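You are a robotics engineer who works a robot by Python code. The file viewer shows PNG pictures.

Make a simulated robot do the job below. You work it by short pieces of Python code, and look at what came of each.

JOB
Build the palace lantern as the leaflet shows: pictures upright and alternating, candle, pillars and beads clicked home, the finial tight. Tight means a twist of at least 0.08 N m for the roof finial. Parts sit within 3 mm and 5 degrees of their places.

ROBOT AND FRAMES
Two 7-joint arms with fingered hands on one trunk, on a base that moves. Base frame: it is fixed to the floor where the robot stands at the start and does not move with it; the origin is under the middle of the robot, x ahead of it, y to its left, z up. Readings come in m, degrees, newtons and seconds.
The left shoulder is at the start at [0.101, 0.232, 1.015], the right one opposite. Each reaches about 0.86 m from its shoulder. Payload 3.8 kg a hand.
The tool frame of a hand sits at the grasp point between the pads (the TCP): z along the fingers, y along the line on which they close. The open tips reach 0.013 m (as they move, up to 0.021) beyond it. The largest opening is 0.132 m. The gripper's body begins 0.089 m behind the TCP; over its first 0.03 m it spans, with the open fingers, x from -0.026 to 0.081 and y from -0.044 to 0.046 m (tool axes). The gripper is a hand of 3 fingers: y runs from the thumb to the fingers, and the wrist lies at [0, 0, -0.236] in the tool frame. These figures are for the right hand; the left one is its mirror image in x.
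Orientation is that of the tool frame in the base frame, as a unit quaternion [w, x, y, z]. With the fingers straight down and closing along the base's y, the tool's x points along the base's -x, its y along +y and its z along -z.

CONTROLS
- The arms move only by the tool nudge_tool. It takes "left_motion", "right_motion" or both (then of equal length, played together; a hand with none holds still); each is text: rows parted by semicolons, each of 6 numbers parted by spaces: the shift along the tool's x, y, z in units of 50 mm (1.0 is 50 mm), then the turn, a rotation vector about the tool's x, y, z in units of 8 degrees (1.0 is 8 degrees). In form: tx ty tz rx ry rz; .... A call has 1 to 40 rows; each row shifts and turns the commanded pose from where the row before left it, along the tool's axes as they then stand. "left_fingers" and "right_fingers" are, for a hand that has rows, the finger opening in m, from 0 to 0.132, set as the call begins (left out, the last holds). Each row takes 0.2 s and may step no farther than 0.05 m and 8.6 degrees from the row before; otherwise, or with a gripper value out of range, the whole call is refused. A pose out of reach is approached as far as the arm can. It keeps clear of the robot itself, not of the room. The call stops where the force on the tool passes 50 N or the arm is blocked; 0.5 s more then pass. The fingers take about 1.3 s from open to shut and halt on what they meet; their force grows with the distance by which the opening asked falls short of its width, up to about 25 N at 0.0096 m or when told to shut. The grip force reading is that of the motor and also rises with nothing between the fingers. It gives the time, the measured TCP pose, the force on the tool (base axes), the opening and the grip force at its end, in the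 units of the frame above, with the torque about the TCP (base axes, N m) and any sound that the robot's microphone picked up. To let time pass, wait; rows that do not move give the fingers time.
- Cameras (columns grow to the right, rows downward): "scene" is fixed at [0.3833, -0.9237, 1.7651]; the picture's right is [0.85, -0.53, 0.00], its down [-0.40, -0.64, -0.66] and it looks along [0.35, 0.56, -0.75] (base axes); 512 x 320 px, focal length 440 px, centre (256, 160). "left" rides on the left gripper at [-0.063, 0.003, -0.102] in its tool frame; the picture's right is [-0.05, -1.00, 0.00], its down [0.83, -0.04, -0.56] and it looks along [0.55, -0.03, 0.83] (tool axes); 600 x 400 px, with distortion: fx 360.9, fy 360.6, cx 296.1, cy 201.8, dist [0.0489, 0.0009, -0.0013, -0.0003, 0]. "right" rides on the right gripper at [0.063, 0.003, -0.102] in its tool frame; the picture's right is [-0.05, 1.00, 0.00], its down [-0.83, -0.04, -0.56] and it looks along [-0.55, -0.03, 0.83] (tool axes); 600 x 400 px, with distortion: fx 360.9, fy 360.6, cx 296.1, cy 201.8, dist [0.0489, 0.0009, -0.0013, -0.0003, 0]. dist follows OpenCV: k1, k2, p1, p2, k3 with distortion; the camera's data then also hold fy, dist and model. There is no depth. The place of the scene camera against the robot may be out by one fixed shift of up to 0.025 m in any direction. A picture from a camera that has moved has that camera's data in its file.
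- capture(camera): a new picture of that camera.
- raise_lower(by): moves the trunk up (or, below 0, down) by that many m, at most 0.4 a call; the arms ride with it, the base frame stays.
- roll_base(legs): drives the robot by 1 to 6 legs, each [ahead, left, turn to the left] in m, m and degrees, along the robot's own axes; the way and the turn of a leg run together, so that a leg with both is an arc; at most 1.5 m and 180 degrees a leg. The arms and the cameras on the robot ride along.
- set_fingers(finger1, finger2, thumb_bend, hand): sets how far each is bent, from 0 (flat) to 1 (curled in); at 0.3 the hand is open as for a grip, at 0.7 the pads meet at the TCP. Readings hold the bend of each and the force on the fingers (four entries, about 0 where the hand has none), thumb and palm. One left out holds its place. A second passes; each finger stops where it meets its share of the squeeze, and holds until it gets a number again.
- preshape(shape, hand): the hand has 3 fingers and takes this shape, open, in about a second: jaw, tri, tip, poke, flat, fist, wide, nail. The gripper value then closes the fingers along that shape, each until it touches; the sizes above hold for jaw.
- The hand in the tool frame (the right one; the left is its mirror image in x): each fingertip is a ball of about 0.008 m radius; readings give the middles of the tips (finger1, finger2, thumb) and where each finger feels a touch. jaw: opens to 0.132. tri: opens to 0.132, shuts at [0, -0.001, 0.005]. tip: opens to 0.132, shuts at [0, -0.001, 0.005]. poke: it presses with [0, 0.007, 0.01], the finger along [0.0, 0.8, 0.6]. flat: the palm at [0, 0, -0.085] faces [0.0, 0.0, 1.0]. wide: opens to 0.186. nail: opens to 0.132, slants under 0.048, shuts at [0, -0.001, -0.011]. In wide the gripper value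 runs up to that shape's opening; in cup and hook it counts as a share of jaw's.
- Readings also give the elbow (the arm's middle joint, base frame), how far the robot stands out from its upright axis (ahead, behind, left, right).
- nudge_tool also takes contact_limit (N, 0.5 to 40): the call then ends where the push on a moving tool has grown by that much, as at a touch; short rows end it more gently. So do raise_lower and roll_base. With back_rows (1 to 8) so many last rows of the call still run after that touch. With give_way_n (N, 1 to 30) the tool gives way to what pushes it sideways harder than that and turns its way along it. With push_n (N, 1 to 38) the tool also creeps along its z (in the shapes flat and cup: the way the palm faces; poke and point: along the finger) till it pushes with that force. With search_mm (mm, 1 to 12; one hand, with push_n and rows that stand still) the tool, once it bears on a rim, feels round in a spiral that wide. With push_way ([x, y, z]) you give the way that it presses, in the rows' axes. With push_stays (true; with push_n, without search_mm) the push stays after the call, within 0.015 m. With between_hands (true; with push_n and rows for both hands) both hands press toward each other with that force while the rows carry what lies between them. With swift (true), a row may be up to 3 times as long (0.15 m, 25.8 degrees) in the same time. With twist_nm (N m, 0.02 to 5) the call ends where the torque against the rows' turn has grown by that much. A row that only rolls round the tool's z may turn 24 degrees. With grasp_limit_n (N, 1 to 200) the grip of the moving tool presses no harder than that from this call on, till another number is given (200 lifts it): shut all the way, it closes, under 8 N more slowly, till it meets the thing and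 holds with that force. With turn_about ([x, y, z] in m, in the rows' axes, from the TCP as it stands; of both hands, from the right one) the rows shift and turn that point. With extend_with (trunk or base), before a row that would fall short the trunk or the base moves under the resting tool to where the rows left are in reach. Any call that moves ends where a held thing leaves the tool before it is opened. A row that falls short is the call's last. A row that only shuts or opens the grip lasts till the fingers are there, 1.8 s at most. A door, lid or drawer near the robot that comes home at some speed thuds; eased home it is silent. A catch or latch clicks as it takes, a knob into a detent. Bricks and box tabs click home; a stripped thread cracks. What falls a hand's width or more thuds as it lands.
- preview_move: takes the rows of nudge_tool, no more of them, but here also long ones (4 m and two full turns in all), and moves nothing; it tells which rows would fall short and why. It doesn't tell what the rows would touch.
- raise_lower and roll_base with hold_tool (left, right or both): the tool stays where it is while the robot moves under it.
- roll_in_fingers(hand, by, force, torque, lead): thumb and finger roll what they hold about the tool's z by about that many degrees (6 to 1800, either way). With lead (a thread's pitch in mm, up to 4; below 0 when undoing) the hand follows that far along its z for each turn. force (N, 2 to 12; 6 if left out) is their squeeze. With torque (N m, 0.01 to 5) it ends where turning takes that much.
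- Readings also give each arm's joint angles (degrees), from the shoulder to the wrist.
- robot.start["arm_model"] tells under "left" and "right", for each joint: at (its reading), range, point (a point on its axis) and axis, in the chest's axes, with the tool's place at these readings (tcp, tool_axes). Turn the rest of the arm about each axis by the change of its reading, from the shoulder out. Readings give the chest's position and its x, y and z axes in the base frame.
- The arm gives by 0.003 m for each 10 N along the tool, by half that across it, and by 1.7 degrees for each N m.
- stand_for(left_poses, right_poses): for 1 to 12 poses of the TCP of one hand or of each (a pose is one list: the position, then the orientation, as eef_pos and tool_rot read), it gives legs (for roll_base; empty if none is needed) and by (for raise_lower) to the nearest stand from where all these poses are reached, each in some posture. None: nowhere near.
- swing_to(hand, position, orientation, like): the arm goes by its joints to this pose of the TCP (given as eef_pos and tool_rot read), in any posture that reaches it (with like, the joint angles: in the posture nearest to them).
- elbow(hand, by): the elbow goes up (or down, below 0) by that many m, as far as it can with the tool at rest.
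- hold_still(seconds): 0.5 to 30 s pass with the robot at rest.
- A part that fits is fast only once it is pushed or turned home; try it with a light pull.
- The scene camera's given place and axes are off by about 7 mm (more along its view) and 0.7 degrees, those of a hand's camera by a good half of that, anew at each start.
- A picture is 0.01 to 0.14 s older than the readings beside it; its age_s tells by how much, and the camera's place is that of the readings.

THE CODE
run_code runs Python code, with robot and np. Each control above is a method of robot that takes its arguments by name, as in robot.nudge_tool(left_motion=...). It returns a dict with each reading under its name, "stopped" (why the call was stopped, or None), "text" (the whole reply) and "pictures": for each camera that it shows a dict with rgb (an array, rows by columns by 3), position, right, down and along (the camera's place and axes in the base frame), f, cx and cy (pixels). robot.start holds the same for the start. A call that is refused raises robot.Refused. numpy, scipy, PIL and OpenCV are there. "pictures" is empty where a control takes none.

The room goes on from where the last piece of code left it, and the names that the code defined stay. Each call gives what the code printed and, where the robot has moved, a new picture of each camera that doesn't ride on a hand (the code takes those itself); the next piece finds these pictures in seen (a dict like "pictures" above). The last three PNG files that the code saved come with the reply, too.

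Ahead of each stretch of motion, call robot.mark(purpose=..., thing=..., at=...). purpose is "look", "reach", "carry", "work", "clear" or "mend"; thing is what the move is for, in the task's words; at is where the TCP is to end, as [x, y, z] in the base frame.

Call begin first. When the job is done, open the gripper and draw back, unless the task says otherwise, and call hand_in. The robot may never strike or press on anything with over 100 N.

Request:
begin()

```text
The code runs in /workdir/runs/start0.
time_s: 0.0
left_eef_pos: [0.3699, -0.0469, 1.0688]
left_tool_rot: [0.001, 0.0, 1.0, 0.0]
left_contact_force: [-0.8, 0.5, 0.2]
left_wrist_torque: [-0.02, 0.0, -0.01]
left_opening: 0.132
left_grasp_force: 0.1
left_shape: jaw
left_bend: [0.3, 0.3, 0.3]
left_finger forces: [0.1, 0.0, 0.1, 0.1, 0.0, 0.0]
left_fingertips: [[-0.0121, 0.0736, 0.0045], [0.012, 0.0744, 0.0045], [-0.0003, -0.0743, 0.0037]]
left_joint angles: [146.4, 33.7, -53.9, 89.2, -62.1, 115.2, 9.6]
left_elbow: [0.3861, 0.2156, 1.1669]
right_eef_pos: [0.3626, -0.3774, 1.0996]
right_tool_rot: [0.0, 0.0, 1.0, 0.0]
right_contact_force: [-0.4, -0.6, -0.5]
right_wrist_torque: [0.0, -0.01, 0.01]
right_opening: 0.1319
right_grasp_force: 0.0
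right_shape: jaw
right_bend: [0.3, 0.3, 0.3]
right_finger forces: [0.0, 0.0, 0.0, 0.0, 0.1, 0.1]
right_fingertips: [[0.0116, 0.0738, 0.005], [-0.0119, 0.0742, 0.0056], [0.0004, -0.0745, 0.0039]]
right_joint angles: [47.1, 129.3, 20.0, 94.9, 133.6, -115.2, -59.6]
right_elbow: [0.1283, -0.4901, 1.1933]
trunk travel left (down, up): [-0.3, 0.182]
robot x, y, heading: [0.0005, -0.0004, -0.1]
stands out: [0.456, 0.289, 0.299, 0.568]
chest position: [0.0561, 0.0004, 1.0022]
chest axes: [[0.8433, 0.0, -0.5375], [0.0, 1.0, 0.0], [0.5375, 0.0, 0.8433]]
at 0 s; pictures: scene
```

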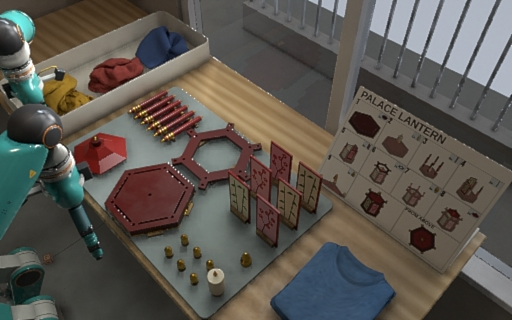

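```python
from PIL import Image
import numpy as np, cv2
print(robot.start.keys())
print(robot.start['arm_model'])
def save(p,name,s=1,box=None):
    im=Image.fromarray(np.asarray(p['rgb']).astype(np.uint8))
    if box: im=im.crop(box)
    if s!=1: im=im.resize((int(im.width*s),int(im.height*s)),Image.LANCZOS)
    im.save(name)
sc=robot.start['pictures']['scene']
print({k:v for k,v in sc.items() if k!='rgb'})
save(sc,'sc.png',3)
l=robot.capture(camera='left'); r=robot.capture(camera='right')
print(l.keys())
pl=l['pictures']['left']; pr=r['pictures']['right']
print({k:v for k,v in pl.items() if k!='rgb'})
print({k:v for k,v in pr.items() if k!='rgb'})
save(pl,'l.png',2); save(pr,'r.png',2)
```

```text
dict_keys(['stopped', 'text', 'time_s', 'left_eef_pos', 'left_tool_rot', 'left_contact_force', 'left_wrist_torque', 'left_opening', 'left_grasp_force', 'left_shape', 'left_bend', 'left_finger forces', 'left_fingertips', 'left_joint angles', 'left_elbow', 'right_eef_pos', 'right_tool_rot', 'right_contact_force', 'right_wrist_torque', 'right_opening', 'right_grasp_force', 'right_shape', 'right_bend', 'right_finger forces', 'right_fingertips', 'right_joint angles', 'right_elbow', 'trunk travel left (down, up)', 'robot x, y, heading', 'stands out', 'chest position', 'chest axes', 'pictures', 'arm_model'])
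{'left': {'at': [146.35, 33.7, -53.89, 89.21, -62.14, 115.16, 9.63], 'range': [[-66.0, 170.0], [-23.0, 147.0], [-147.0, 147.0], [2.0, 144.0], [-164.0, 164.0], [-115.0, 115.0], [-172.0, 172.0]], 'point': [[0.02, 0.1739, 0.0], [0.0313, 0.2319, 0.0357], [0.0827, 0.2353, 0.1176], [0.1918, 0.2169, 0.3165], [0.1738, 0.1334, 0.3678], [0.1017, -0.0472, 0.4239], [0.1313, -0.0472, 0.3775]], 'axis': [[0.0, -0.9553, -0.2955], [-0.8325, -0.1637, 0.5293], [-0.5312, -0.0356, -0.8465], [0.7654, -0.4487, -0.4614], [0.356, 0.8924, -0.2772], [0.8317, -0.1673, 0.5294], [-0.537, -0.0001, 0.8436]], 'slides': [False, False, False, False, False, False, False], 'tcp': [0.2286, -0.0472, 0.2245], 'tool_axes': [[-0.8436, 0.0, -0.537], [0.0, 1.0, 0.0001], [0.537, 0.0001, -0.8436]]}, 'right': {'at': [47.13, 129.27, 19.99, 94.92, 133.56, -115.17, -59.61], 'range': [[-66.0, 170.0], [-23.0, 147.0], [-147.0, 147.0], [2.0, 144.0], [-164.0, 164.0], [-115.0, 115.0], [-172.0, 172.0]], 'point': [[0.02, -0.1739, 0.0], [0.035, -0.241, 0.0062], [0.0083, -0.3193, 0.0564], [-0.0418, -0.4905, 0.1977], [-0.008, -0.4697, 0.2892], [0.0789, -0.377, 0.4467], [0.1085, -0.377, 0.4004]], 'axis': [[0.0, -0.9553, 0.2955], [-0.6804, -0.2166, -0.7001], [-0.2755, -0.8096, 0.5182], [-0.8708, 0.4386, 0.2223], [0.4294, 0.4581, 0.7783], [0.4264, -0.8626, 0.2724], [0.5379, -0.0003, -0.843]], 'slides': [False, False, False, False, False, False, False], 'tcp': [0.206, -0.3771, 0.2475], 'tool_axes': [[-0.843, -0.0002, -0.5379], [0.0, 1.0, -0.0003], [0.5379, -0.0003, -0.843]]}}
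{'position': array([ 0.3833, -0.9237,  1.7651]), 'right': array([ 0.8489, -0.5286,  0.    ]), 'down': array([-0.3954, -0.635 , -0.6636]), 'along': array([ 0.3508,  0.5633, -0.7481]), 'f': 439.6, 'cx': 256.0, 'cy': 160.0, 'age_s': 0.017}
dict_keys(['stopped', 'text', 'taken', 'pictures'])
{'position': array([ 0.4322, -0.046 ,  1.1697]), 'right': array([ 0.0529, -0.9986,  0.0013]), 'down': array([-0.8308, -0.0433,  0.5549]), 'along': array([-0.5541, -0.0305, -0.8319]), 'f': 360.9, 'cx': 296.1, 'cy': 201.8, 'fy': 360.6, 'dist': array([ 0.0489,  0.0009, -0.0013, -0.0003,  0.    ]), 'model': 'radial', 'age_s': 0.043}
{'position': array([ 0.301 , -0.3739,  1.2022]), 'right': array([ 0.0525,  0.9987, -0.0016]), 'down': array([ 0.8314, -0.0428,  0.5541]), 'along': array([ 0.5533, -0.0304, -0.8325]), 'f': 360.9, 'cx': 296.1, 'cy': 201.8, 'fy': 360.6, 'dist': array([ 0.0489,  0.0009, -0.0013, -0.0003,  0.    ]), 'model': 'radial', 'age_s': 0.033}
at 0 s; pictures: sc.png, l.png, r.png
```

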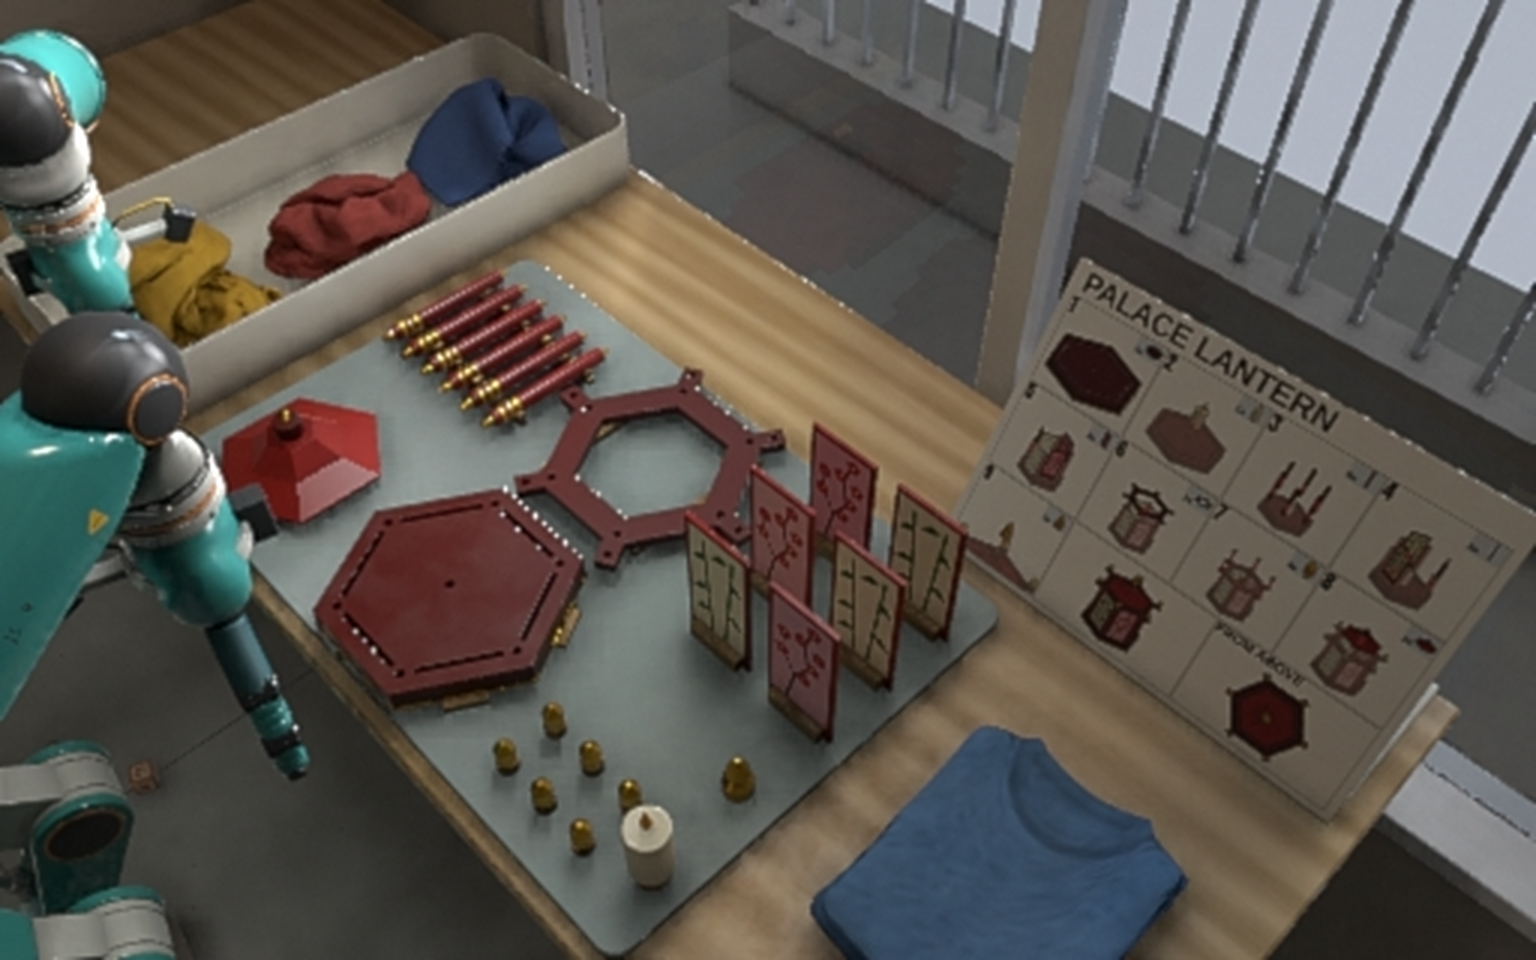

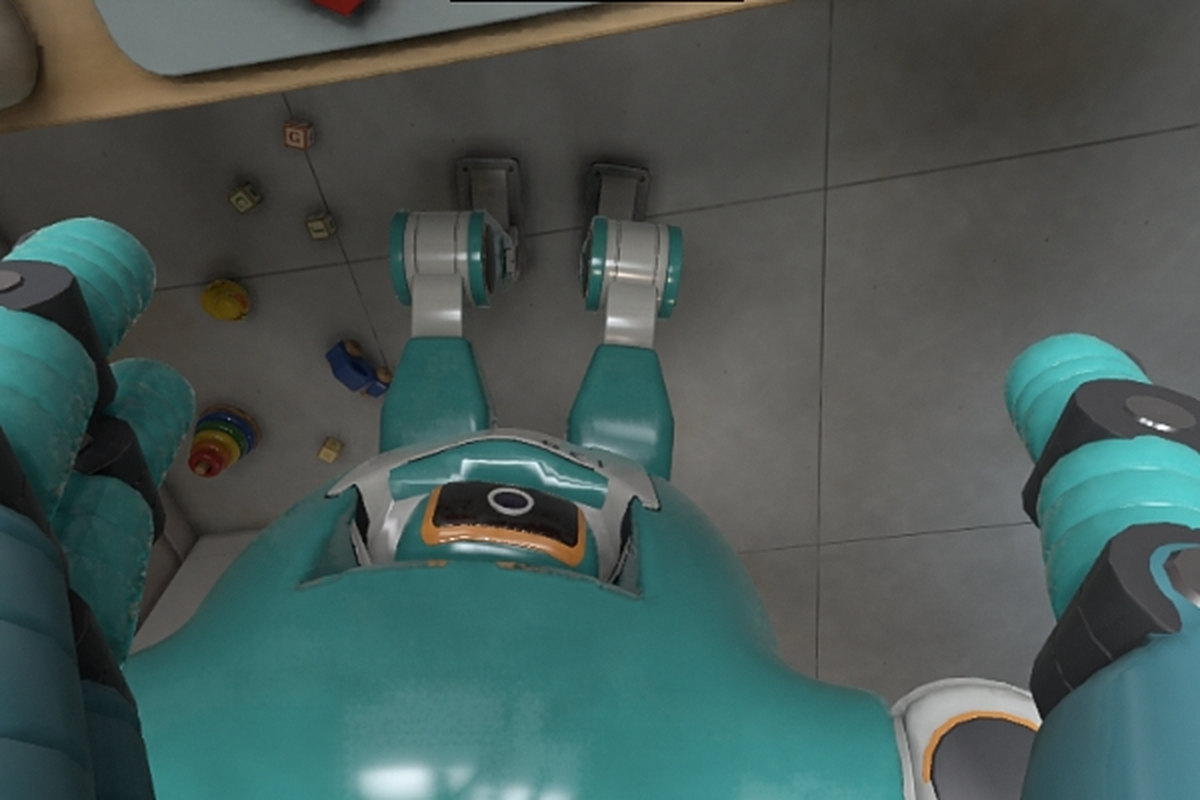

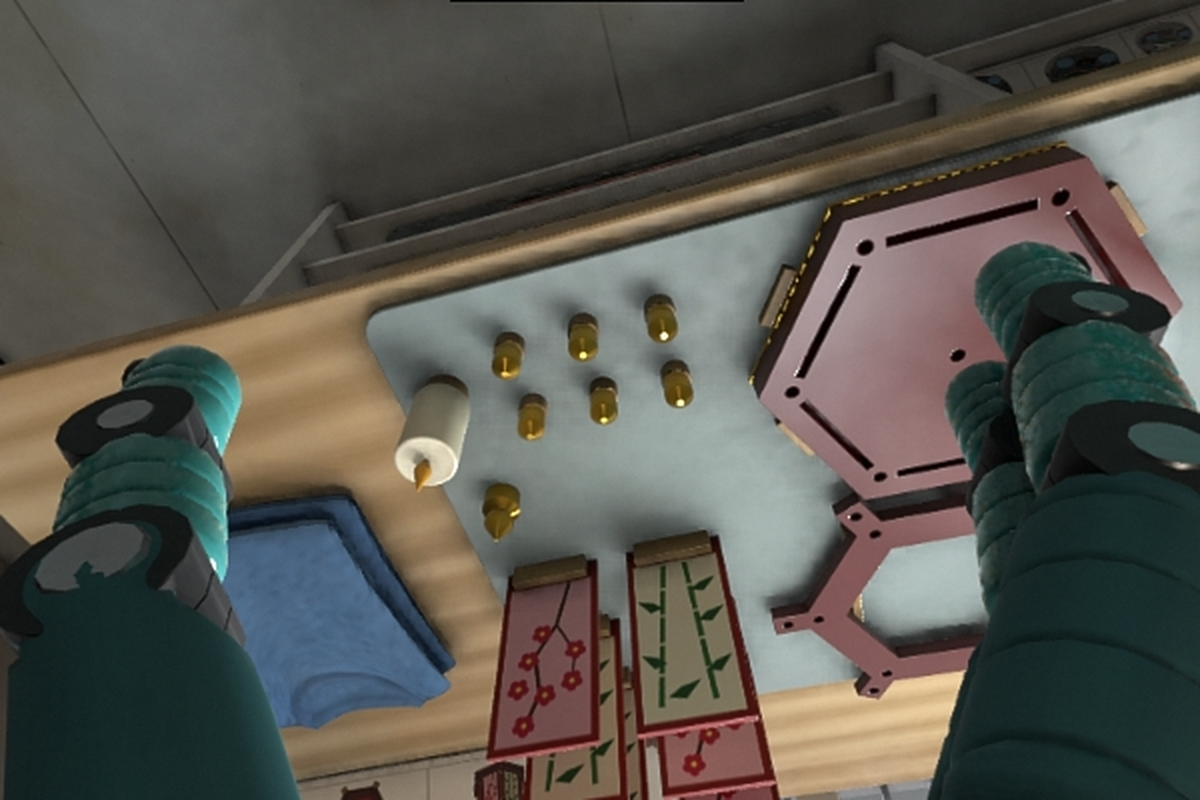

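```python
def cap(c,n=1):
    ps=[robot.capture(camera=c)['pictures'][c] for _ in range(n)]
    p=dict(ps[0]); p['rgb']=np.mean([q['rgb'].astype(float) for q in ps],0).round().astype(np.uint8)
    return p
S0=cap('scene',8); R0=cap('right',4); L0=cap('left',2)
src=np.float32([[361,86],[530,178],[443,274],[311,180]])
dst=np.float32([[0,0],[1400,0],[1400,1000],[0,1000]])
H=cv2.getPerspectiveTransform(src,dst)
w=cv2.warpPerspective(S0['rgb'],H,(1400,1000),flags=cv2.INTER_CUBIC)
w=np.clip((w.astype(float)/170)**0.8*255,0,255).astype(np.uint8)
Image.fromarray(w).save('a.png')
save(S0,'b.png',6,(60,75,290,250))
save(S0,'c.png',7,(140,125,340,310))
```

```text
at 0 s; pictures: a.png, b.png, c.png
```

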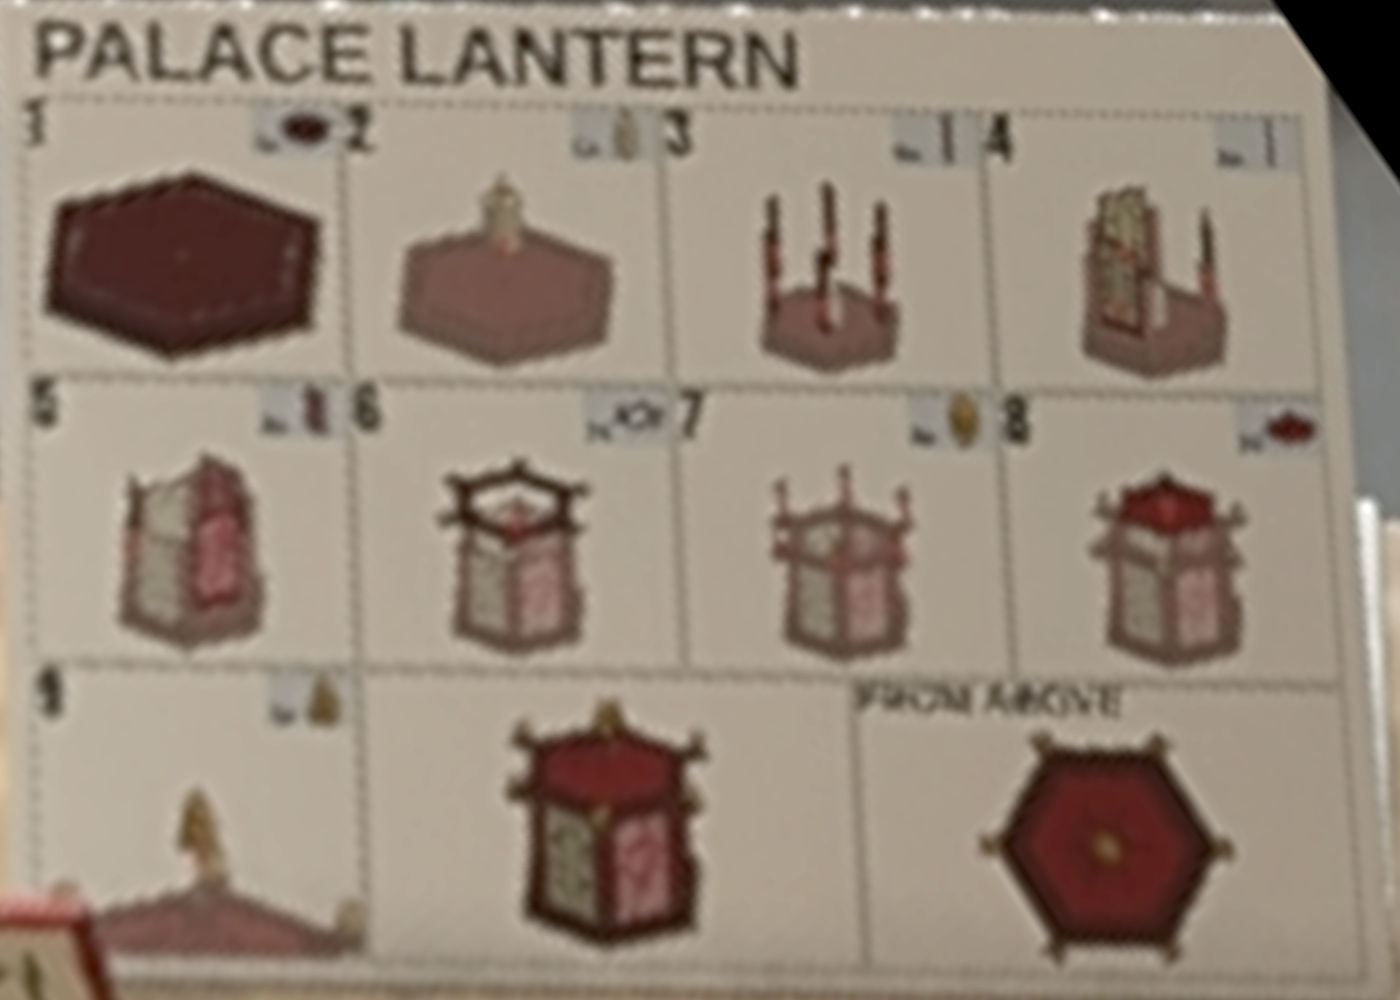

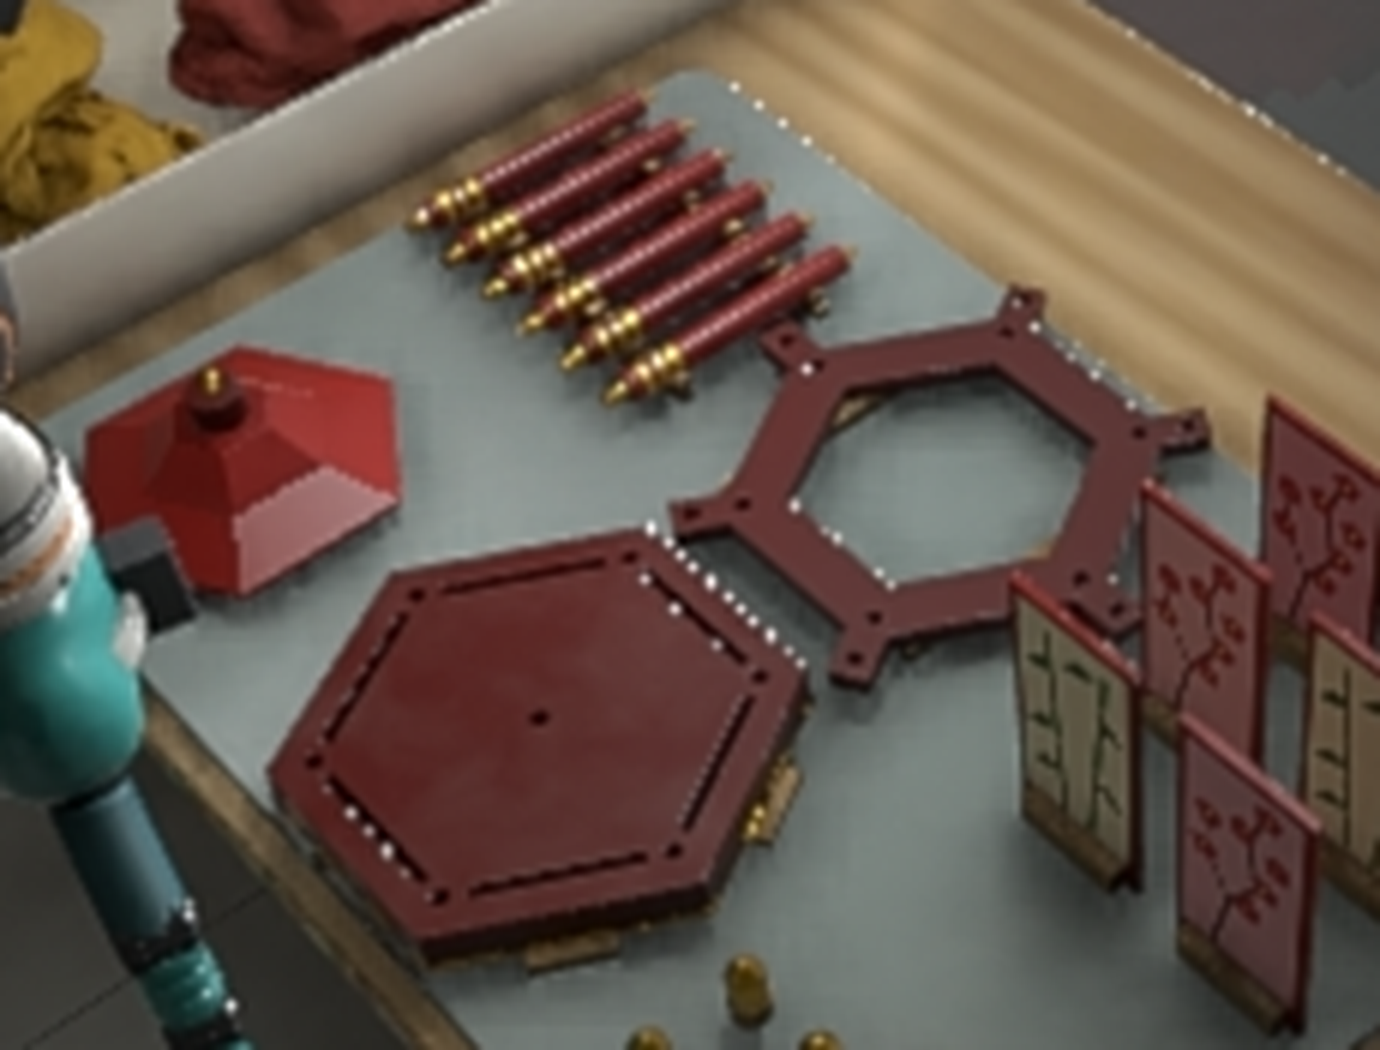

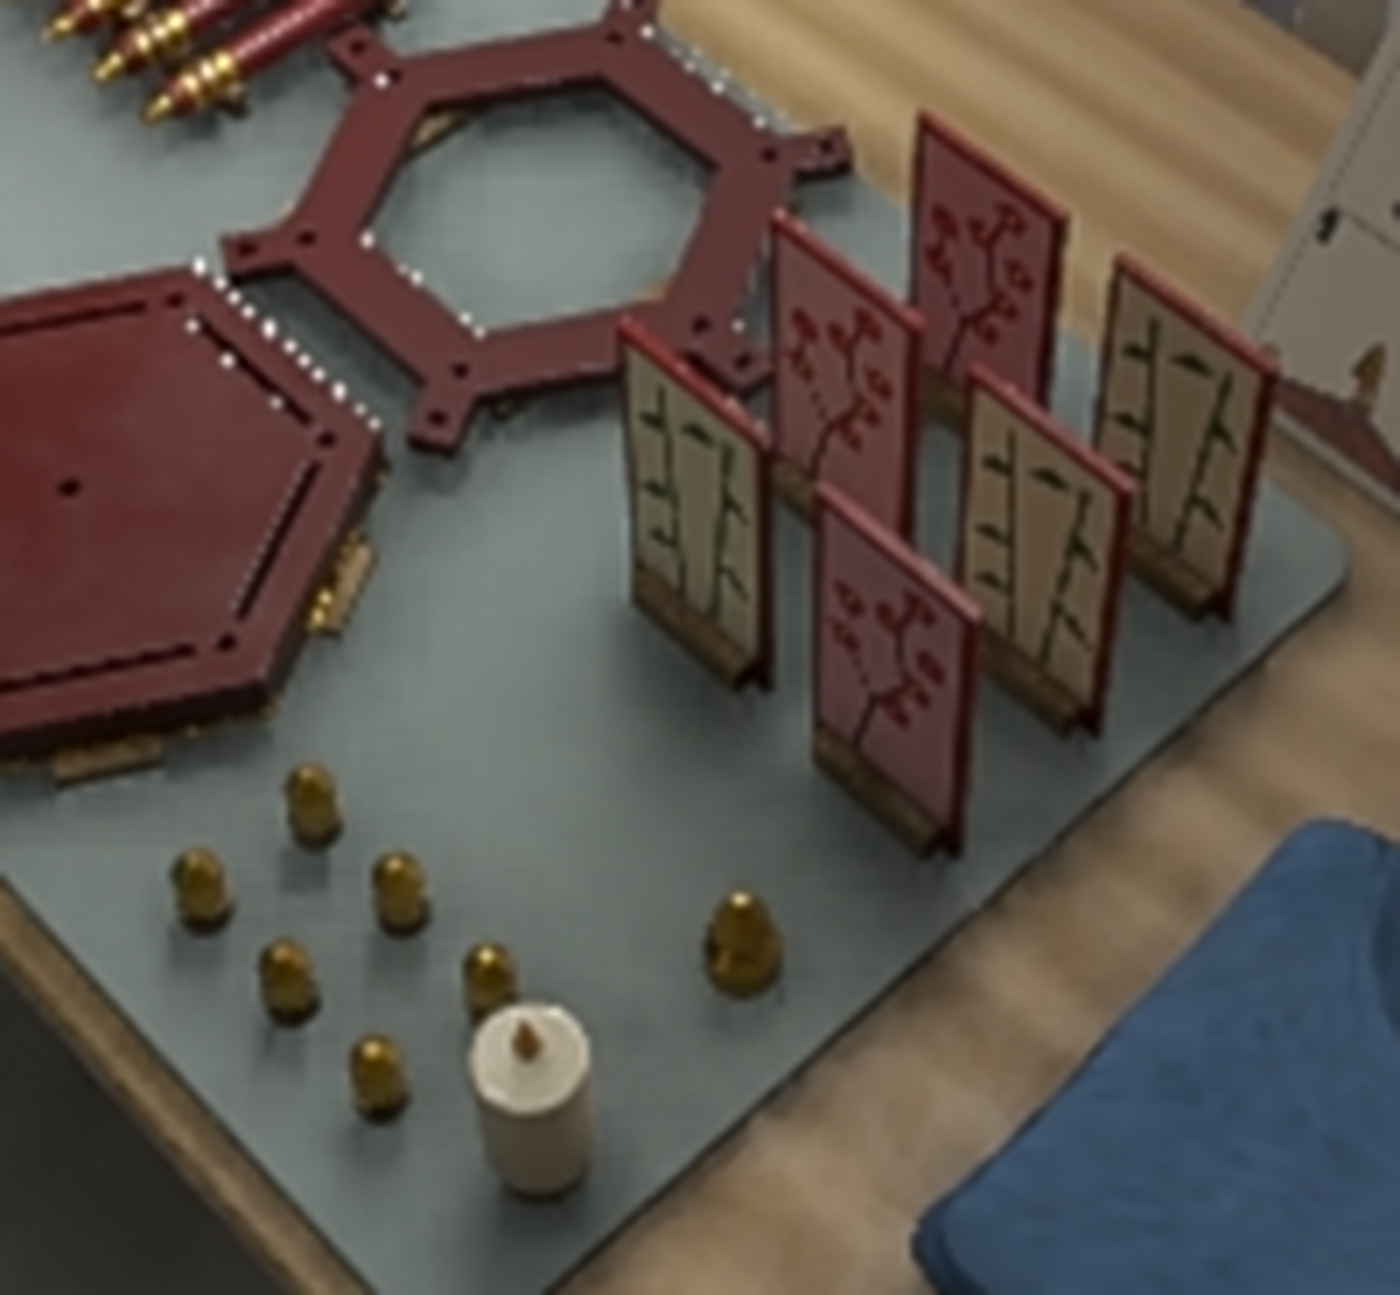

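```python
from scipy.spatial.transform import Rotation as Rot
from scipy.optimize import least_squares
from PIL import ImageDraw
np.set_printoptions(precision=4,suppress=True,linewidth=160)
def camR(p):
    M=np.array([p['right'],p['down'],p['along']],float).T
    U,_,Vt=np.linalg.svd(M); return U@Vt
def Kof(p): return np.array([[p['f'],0,p['cx']],[0,p.get('fy',p['f']),p['cy']],[0,0,1.]])
def Dof(p): return np.array(p.get('dist',np.zeros(5)),float)
def ray(p,uv):
    n=cv2.undistortPoints(np.array([[uv]],float),Kof(p),Dof(p))[0,0]
    d=camR(p)@np.array([n[0],n[1],1.]); return np.array(p['position'],float),d/np.linalg.norm(d)
def proj(p,X):
    X=np.atleast_2d(np.array(X,float)); c=(X-np.array(p['position']))@camR(p)
    return cv2.projectPoints(c,np.zeros(3),np.zeros(3),Kof(p),Dof(p))[0][:,0,:]
def onz(p,uv,z):
    o,d=ray(p,uv); return o+d*(z-o[2])/d[2]
def tri(obs):
    A=np.zeros((3,3));b=np.zeros(3);rs=[ray(p,uv) for p,uv in obs]
    for o,d in rs:
        M=np.eye(3)-np.outer(d,d);A+=M;b+=M@o
    X=np.linalg.solve(A,b)
    return X,[round(float(np.linalg.norm(np.cross(X-o,d)))*1000,1) for o,d in rs]
def zoom(p,name,box,s,grid=10,marks=None,gain=1.0):
    a=np.asarray(p['rgb']).astype(float)
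    if gain!=1: a=255*(a/255)**(1/gain)
    im=Image.fromarray(np.clip(a,0,255).astype(np.uint8)).crop(box)
    im=im.resize((int(im.width*s),int(im.height*s)),Image.BICUBIC)
    d=ImageDraw.Draw(im)
    f=lambda u,v:((u-box[0]+.5)*s,(v-box[1]+.5)*s)
    if grid:
        for u in range((box[0]//grid+1)*grid,box[2],grid):
            x,_=f(u,0); d.line([(x,0),(x,8)],fill=(255,255,0)); d.text((x+2,8),str(u),fill=(255,255,0))
        for v in range((box[1]//grid+1)*grid,box[3],grid):
            _,y=f(0,v); d.line([(0,y),(8,y)],fill=(255,255,0)); d.text((10,y-5),str(v),fill=(255,255,0))
    if marks is not None:
        for u,v in marks:
            x,y=f(u,v); d.line([(x-5,y),(x+5,y)],fill=(0,255,0)); d.line([(x,y-5),(x,y+5)],fill=(0,255,0))
    im.save(name)
def blob(p,uv,r=4,dark=True):
    a=np.asarray(p['rgb']).astype(float); g=a[...,0] if dark else a.mean(2)
    u,v=uv
    for _ in range(3):
        ui,vi=int(round(u)),int(round(v)); w=g[vi-r:vi+r+1,ui-r:ui+r+1]
        yy,xx=np.mgrid[-r:r+1,-r:r+1]; m=(xx+ui-u)**2+(yy+vi-v)**2<=(r+.3)**2
        ring=m&((xx+ui-u)**2+(yy+vi-v)**2>=(r-1.2)**2)
        bg=np.median(w[ring]); t=(bg-w) if dark else (w-bg)
        t=np.clip(t-0.2*t[m].max(),0,None)*m
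        u=ui+(t*xx).sum()/t.sum(); v=vi+(t*yy).sum()/t.sum()
    return np.array([u,v])
zoom(R0,'a.png',(180,120,400,300),6)
zoom(R0,'b.png',(360,50,600,360),4,20)
zoom(R0,'c.png',(220,250,420,400),6)
```

```text
at 0 s; pictures: a.png, b.png, c.png
```

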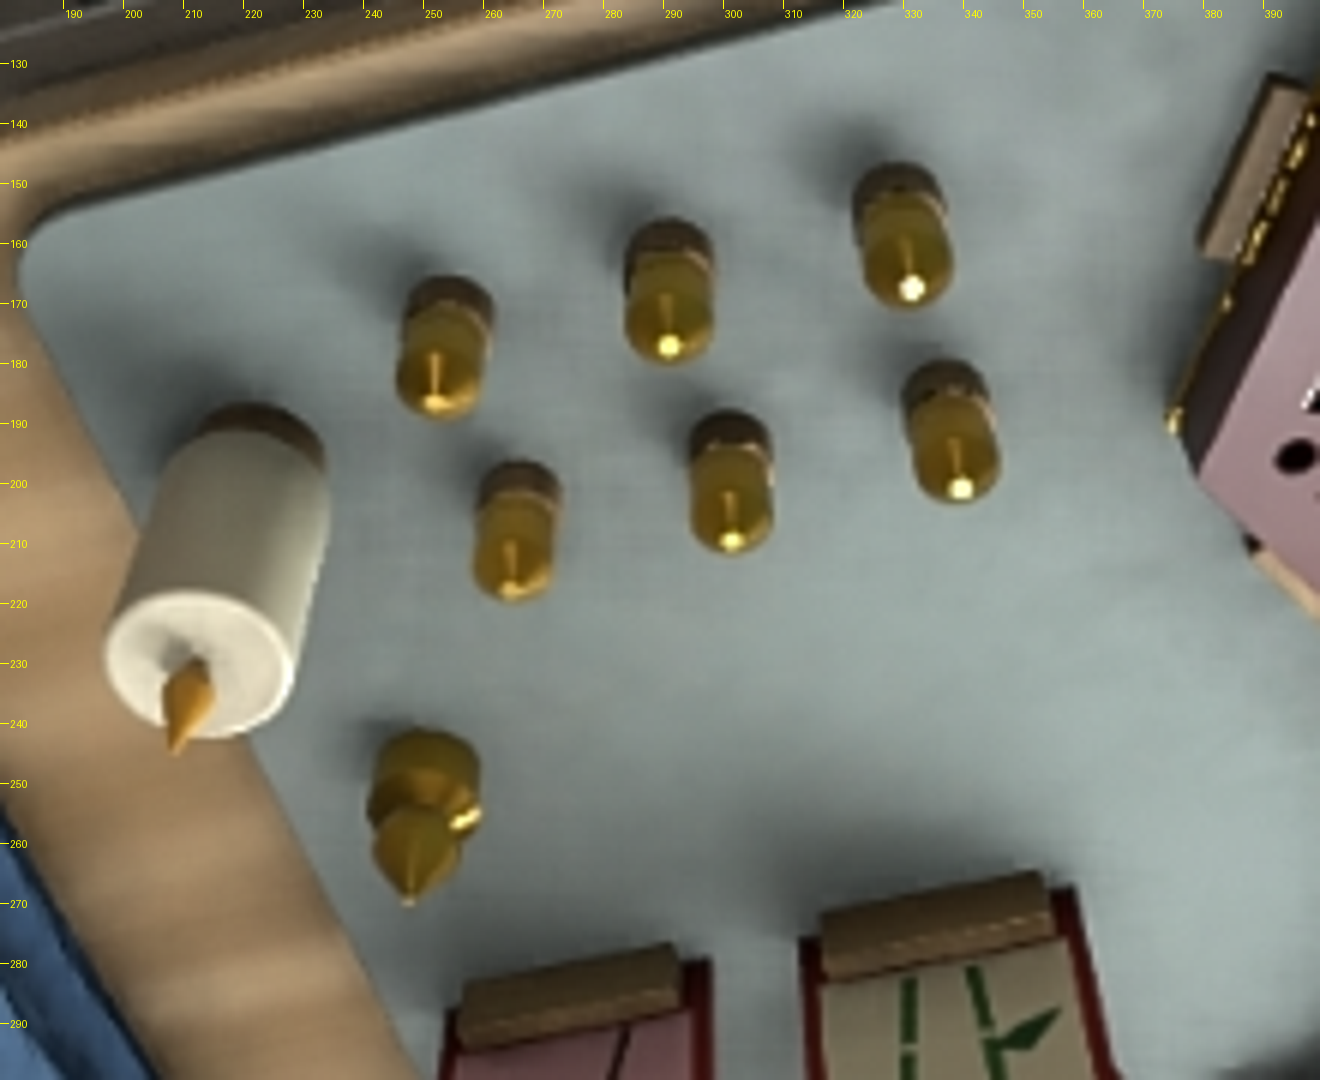

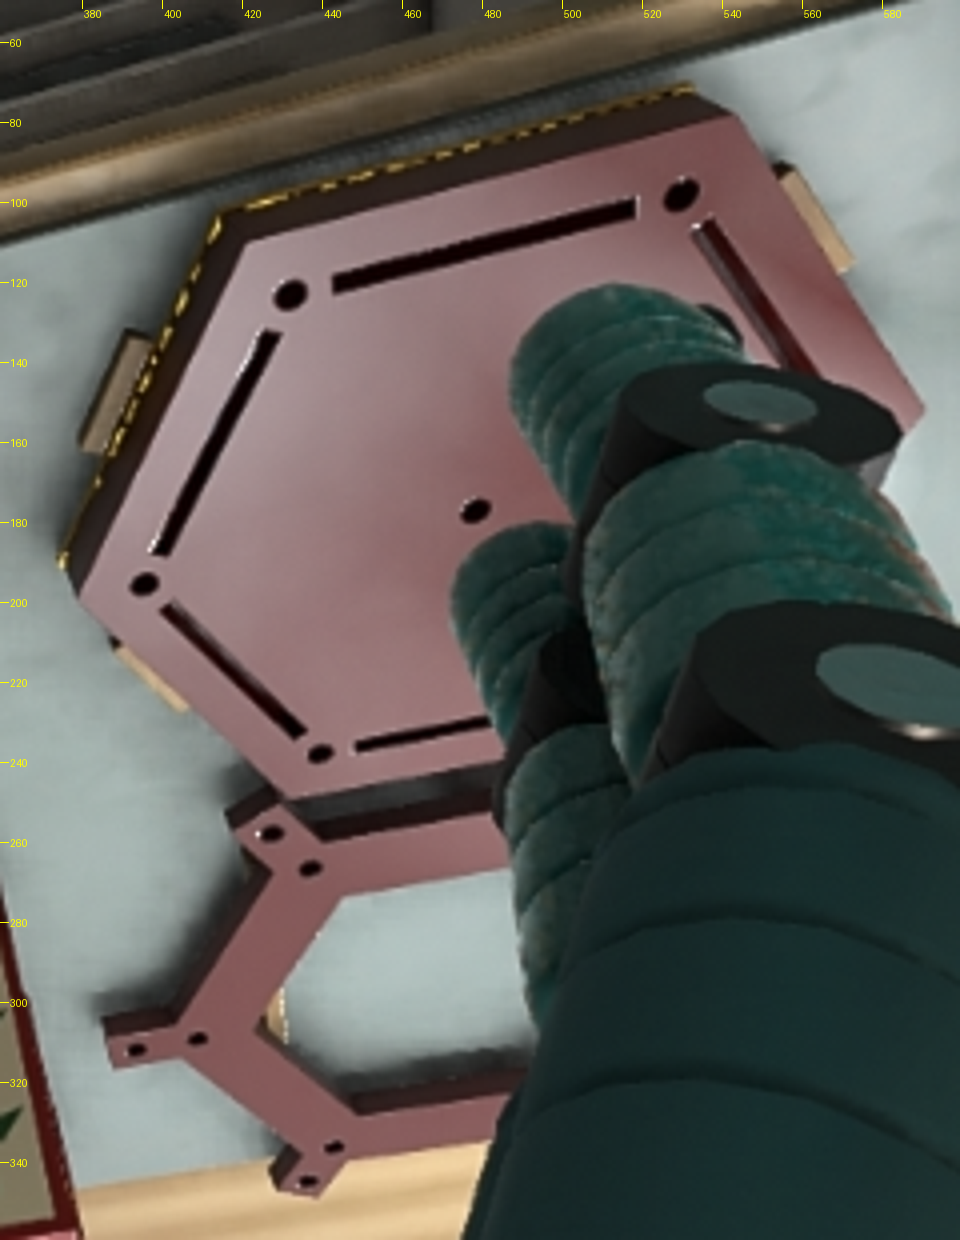

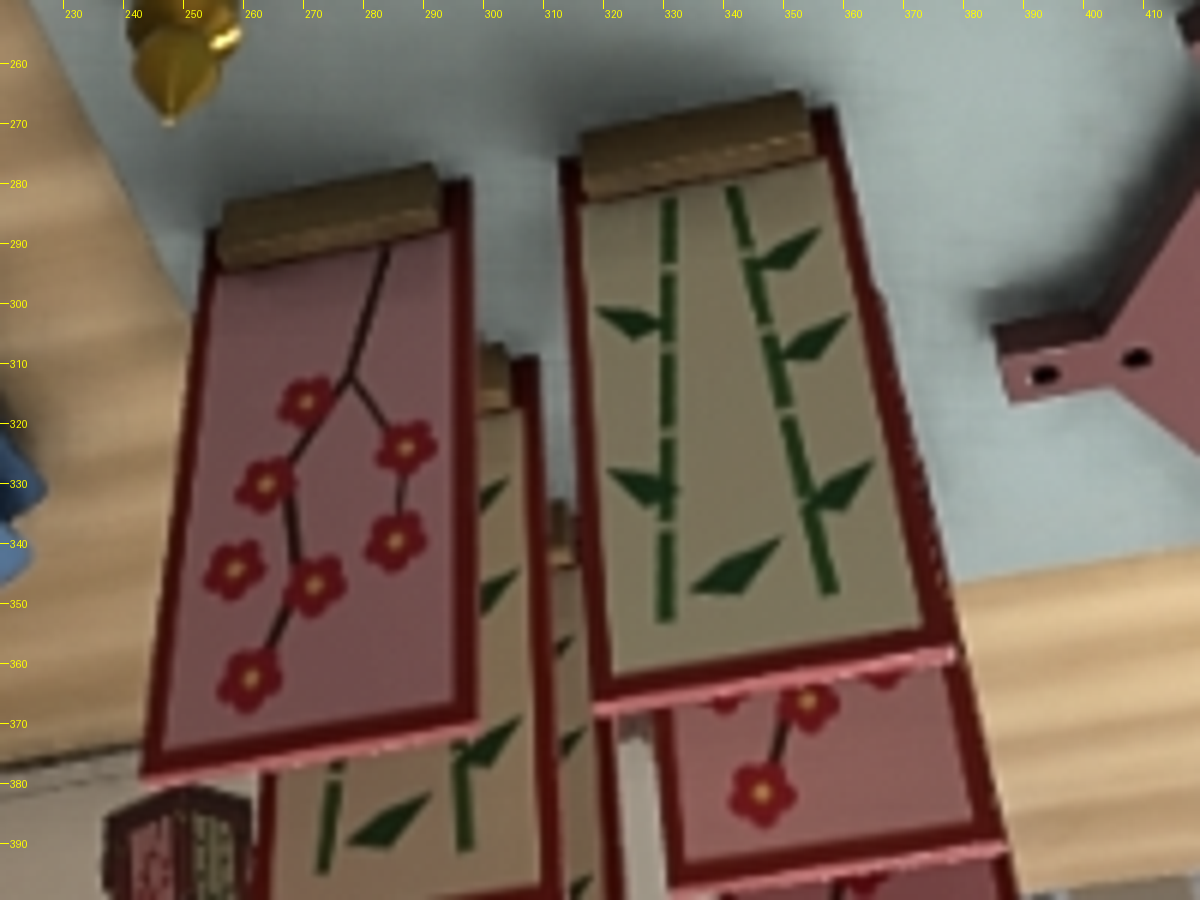

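```python
sb={'c':(149.5,194.0),'nl':(112.0,201.5),'nr':(132.8,223.8),'r':(172.0,216.3),'fr':(186.2,187.3),'fl':(164.3,167.2),'l':(129,173.5)}
rb={'c':(478,177),'nl':(530,98),'nr':(432,123),'r':(395.5,195.5),'fr':(439.5,238)}
sb={k:blob(S0,v,2) for k,v in sb.items()}; rb={k:blob(R0,v,6) for k,v in rb.items()}
print(sb,rb)
for k in rb: print(k,tri([(S0,sb[k]),(R0,rb[k])]))
f6=lambda x,y:(x/6+59.5,y/6+74.5)
f7=lambda x,y:(x/7+139.5,y/7+124.5)
cs={'a_o':f6(853,658),'a_i':f6(874,617),'b_o':f7(744,361),'b_i':f7(701,324),'c_o':f6(1189,425),'c_i':f6(1139,432)}
cr={'a_o':(427,257.7),'a_i':(437,266.5),'b_o':(393.5,312),'b_i':(408.7,309),'c_o':(436.5,345),'c_i':(443,336)}
for k in cs: print(k,tri([(S0,blob(S0,cs[k],2)),(R0,blob(R0,cr[k],4))]))
print('candle top',tri([(S0,f7(530,1058)),(R0,(212.7,230))]))
print('flame',tri([(S0,f7(527,1018)),(R0,(208.7,245))]))
print('finial tip',tri([(S0,f7(741,893)),(R0,(247.7,270))]))
for a,b in [((311,768),(338.7,201)),((198,853),(331.5,167.5)),((398,857),(301.3,209.5)),((284,943),(291,177)),((488,947),(264.5,218)),((375,1040),(252,186.5))]:
    print('bead',tri([(S0,f7(*a)),(R0,b)]))
print('panel A',tri([(S0,f7(622,322)),(R0,(379,358))]),tri([(S0,f7(770,440)),(R0,(318.5,367.5))]))
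print('panel B',tri([(S0,f7(820,487)),(R0,(299,370))]),tri([(S0,f7(980,615)),(R0,(243,379))]))
print('panel A bot',tri([(S0,f7(770,690)),(R0,(312.7,276))]),'B bot',tri([(S0,f7(958,855)),(R0,(254,288))]))
```

```text
{'c': array([149.4434, 194.2964]), 'nl': array([111.8951, 201.4825]), 'nr': array([133.0449, 224.0642]), 'r': array([171.8637, 216.4118]), 'fr': array([186.2199, 187.386 ]), 'fl': array([164.4856, 167.4678]), 'l': array([129.0242, 173.6924])} {'c': array([478.5608, 177.3743]), 'nl': array([529.8981,  98.5167]), 'nr': array([432.2852, 123.3965]), 'r': array([395.7066, 195.6442]), 'fr': array([439.5741, 237.9746])}
c (array([ 0.5159, -0.1814,  0.843 ]), [2.0, 2.0])
nl (array([ 0.4241, -0.1606,  0.8543]), [2.5, 2.5])
nr (array([ 0.4469, -0.2437,  0.8417]), [4.0, 4.0])
r (array([ 0.5388, -0.27  ,  0.8358]), [3.4, 3.4])
fr (array([ 0.6096, -0.2059,  0.8351]), [1.6, 1.6])
a_o (array([ 0.653 , -0.2119,  0.8255]), [1.5, 1.5])
a_i (array([ 0.6718, -0.1951,  0.8245]), [0.8, 0.8])
b_o (array([ 0.7715, -0.2458,  0.8194]), [1.4, 1.4])
b_i (array([ 0.7659, -0.2221,  0.8203]), [0.6, 0.6])
c_o (array([ 0.8618, -0.164 ,  0.818 ]), [0.0, 0.0])
c_i (array([ 0.8382, -0.1569,  0.8192]), [0.5, 0.5])
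candle top (array([ 0.5509, -0.4874,  0.8694]), [5.5, 5.5])
flame (array([ 0.5519, -0.4871,  0.8948]), [5.6, 5.6])
finial tip (array([ 0.6431, -0.4604,  0.8439]), [3.7, 3.7])
bead (array([ 0.5409, -0.3375,  0.8398]), [2.5, 2.5])
bead (array([ 0.4943, -0.3467,  0.8391]), [3.5, 3.5])
bead (array([ 0.5519, -0.3833,  0.8373]), [3.3, 3.3])
bead (array([ 0.5048, -0.3931,  0.8381]), [3.5, 3.5])
bead (array([ 0.5624, -0.4299,  0.8369]), [3.6, 3.6])
bead (array([ 0.5156, -0.4401,  0.8364]), [4.1, 4.1])
panel A (array([ 0.6923, -0.2995,  0.948 ]), [2.0, 2.0]) (array([ 0.7097, -0.3703,  0.9469]), [2.1, 2.1])
panel B (array([ 0.7145, -0.3945,  0.9457]), [2.9, 2.9]) (array([ 0.7316, -0.4651,  0.9446]), [2.8, 2.8])
panel A bot (array([ 0.7075, -0.3714,  0.798 ]), [1.9, 1.9]) B bot (array([ 0.7291, -0.4659,  0.7972]), [2.6, 2.6])
at 0 s; pictures: none, as the robot has not moved
```

```python
near=[(412,222),(449,259),(487,293),(523,329),(566,366),(607,402)]
far=[(655,91),(694,123),(733,154),(774,186),(814,216),(857,249)]
for a,b in zip(near,far):
    A=onz(S0,f6(*a),0.825);B=onz(S0,f6(*b),0.825);print(A,B,np.linalg.norm(A-B),np.degrees(np.arctan2(*(B-A)[1::-1])))
for a in [(237,347),(392,380),(402,497),(240,595),(87,437)]: print('roof',onz(S0,f6(*a),0.82))
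for a in [(622,322),(770,440),(820,487),(980,615),(775,215),(922,322),(973,368),(1132,488),(922,113),(1068,218),(1120,258),(1275,372)]: print('panel',onz(S0,f7(*a),0.946))
print('leaflet',onz(S0,(443,274),0.8),onz(S0,(320,187),0.8))
print('table edge',[onz(S0,(a[0]/3,a[1]/3),0.797) for a in [(560,950),(250,570),(30,350)]])
print('box',[onz(S0,(a[0]/3,a[1]/3),0.797) for a in [(190,412),(630,175)]])
print('crown',[onz(S0,f6(*a),0.822) for a in [(874,617),(1080,578),(1139,432),(1007,331),(816,365),(741,503)]])
zoom(S0,'a.png',(120,82,210,148),14,10,gain=1.3)
zoom(S0,'b.png',(405,135,485,195),16,10,gain=1.3)
zoom(S0,'c.png',(65,125,135,182),16,10,gain=1.3)
```

```text
[0.5889 0.1727 0.825 ] [0.7427 0.2039 0.825 ] 0.15697855485812315 11.452138273987202
[0.5948 0.1354 0.825 ] [0.7495 0.1675 0.825 ] 0.15796915700248185 11.724126742955912
[0.6019 0.1009 0.825 ] [0.7564 0.1327 0.825 ] 0.15780715302991508 11.641815025452221
[0.6073 0.0664 0.825 ] [0.7638 0.0974 0.825 ] 0.15949586630840246 11.2399537184889
[0.6154 0.0302 0.825 ] [0.7712 0.0647 0.825 ] 0.15960890812537432 12.48208301633332
[ 0.6226 -0.0038  0.825 ] [0.7787 0.0298 0.825 ] 0.15969962149574893 12.165387098532245
roof [0.4803 0.1361 0.82  ]
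roof [0.5386 0.0722 0.82  ]
roof [ 0.5143 -0.0055  0.82  ]
roof [ 0.4279 -0.024   0.82  ]
roof [0.3972 0.1141 0.82  ]
panel [ 0.6921 -0.3003  0.946 ]
panel [ 0.7087 -0.3721  0.946 ]
panel [ 0.7126 -0.3978  0.946 ]
panel [ 0.729  -0.4687  0.946 ]
panel [ 0.7635 -0.2856  0.946 ]
panel [ 0.7808 -0.3556  0.946 ]
panel [ 0.7843 -0.3822  0.946 ]
panel [ 0.8005 -0.453   0.946 ]
panel [ 0.8363 -0.2708  0.946 ]
panel [ 0.8521 -0.3424  0.946 ]
panel [ 0.8567 -0.3678  0.946 ]
panel [ 0.8714 -0.4385  0.946 ]
leaflet [ 1.0224 -0.7414  0.8   ] [ 0.934  -0.3764  0.8   ]
table edge [array([ 0.458 , -0.5104,  0.797 ]), array([ 0.3716, -0.0359,  0.797 ]), array([0.2624, 0.3834, 0.797 ])]
box [array([0.3821, 0.1988, 0.797 ]), array([0.9587, 0.3226, 0.797 ])]
crown [array([ 0.672 , -0.1936,  0.822 ]), array([ 0.7647, -0.2236,  0.822 ]), array([ 0.837, -0.158,  0.822]), array([ 0.8167, -0.0621,  0.822 ]), array([ 0.7231, -0.0325,  0.822 ]), array([ 0.6506, -0.0971,  0.822 ])]
at 0 s; pictures: a.png, b.png, c.png
```

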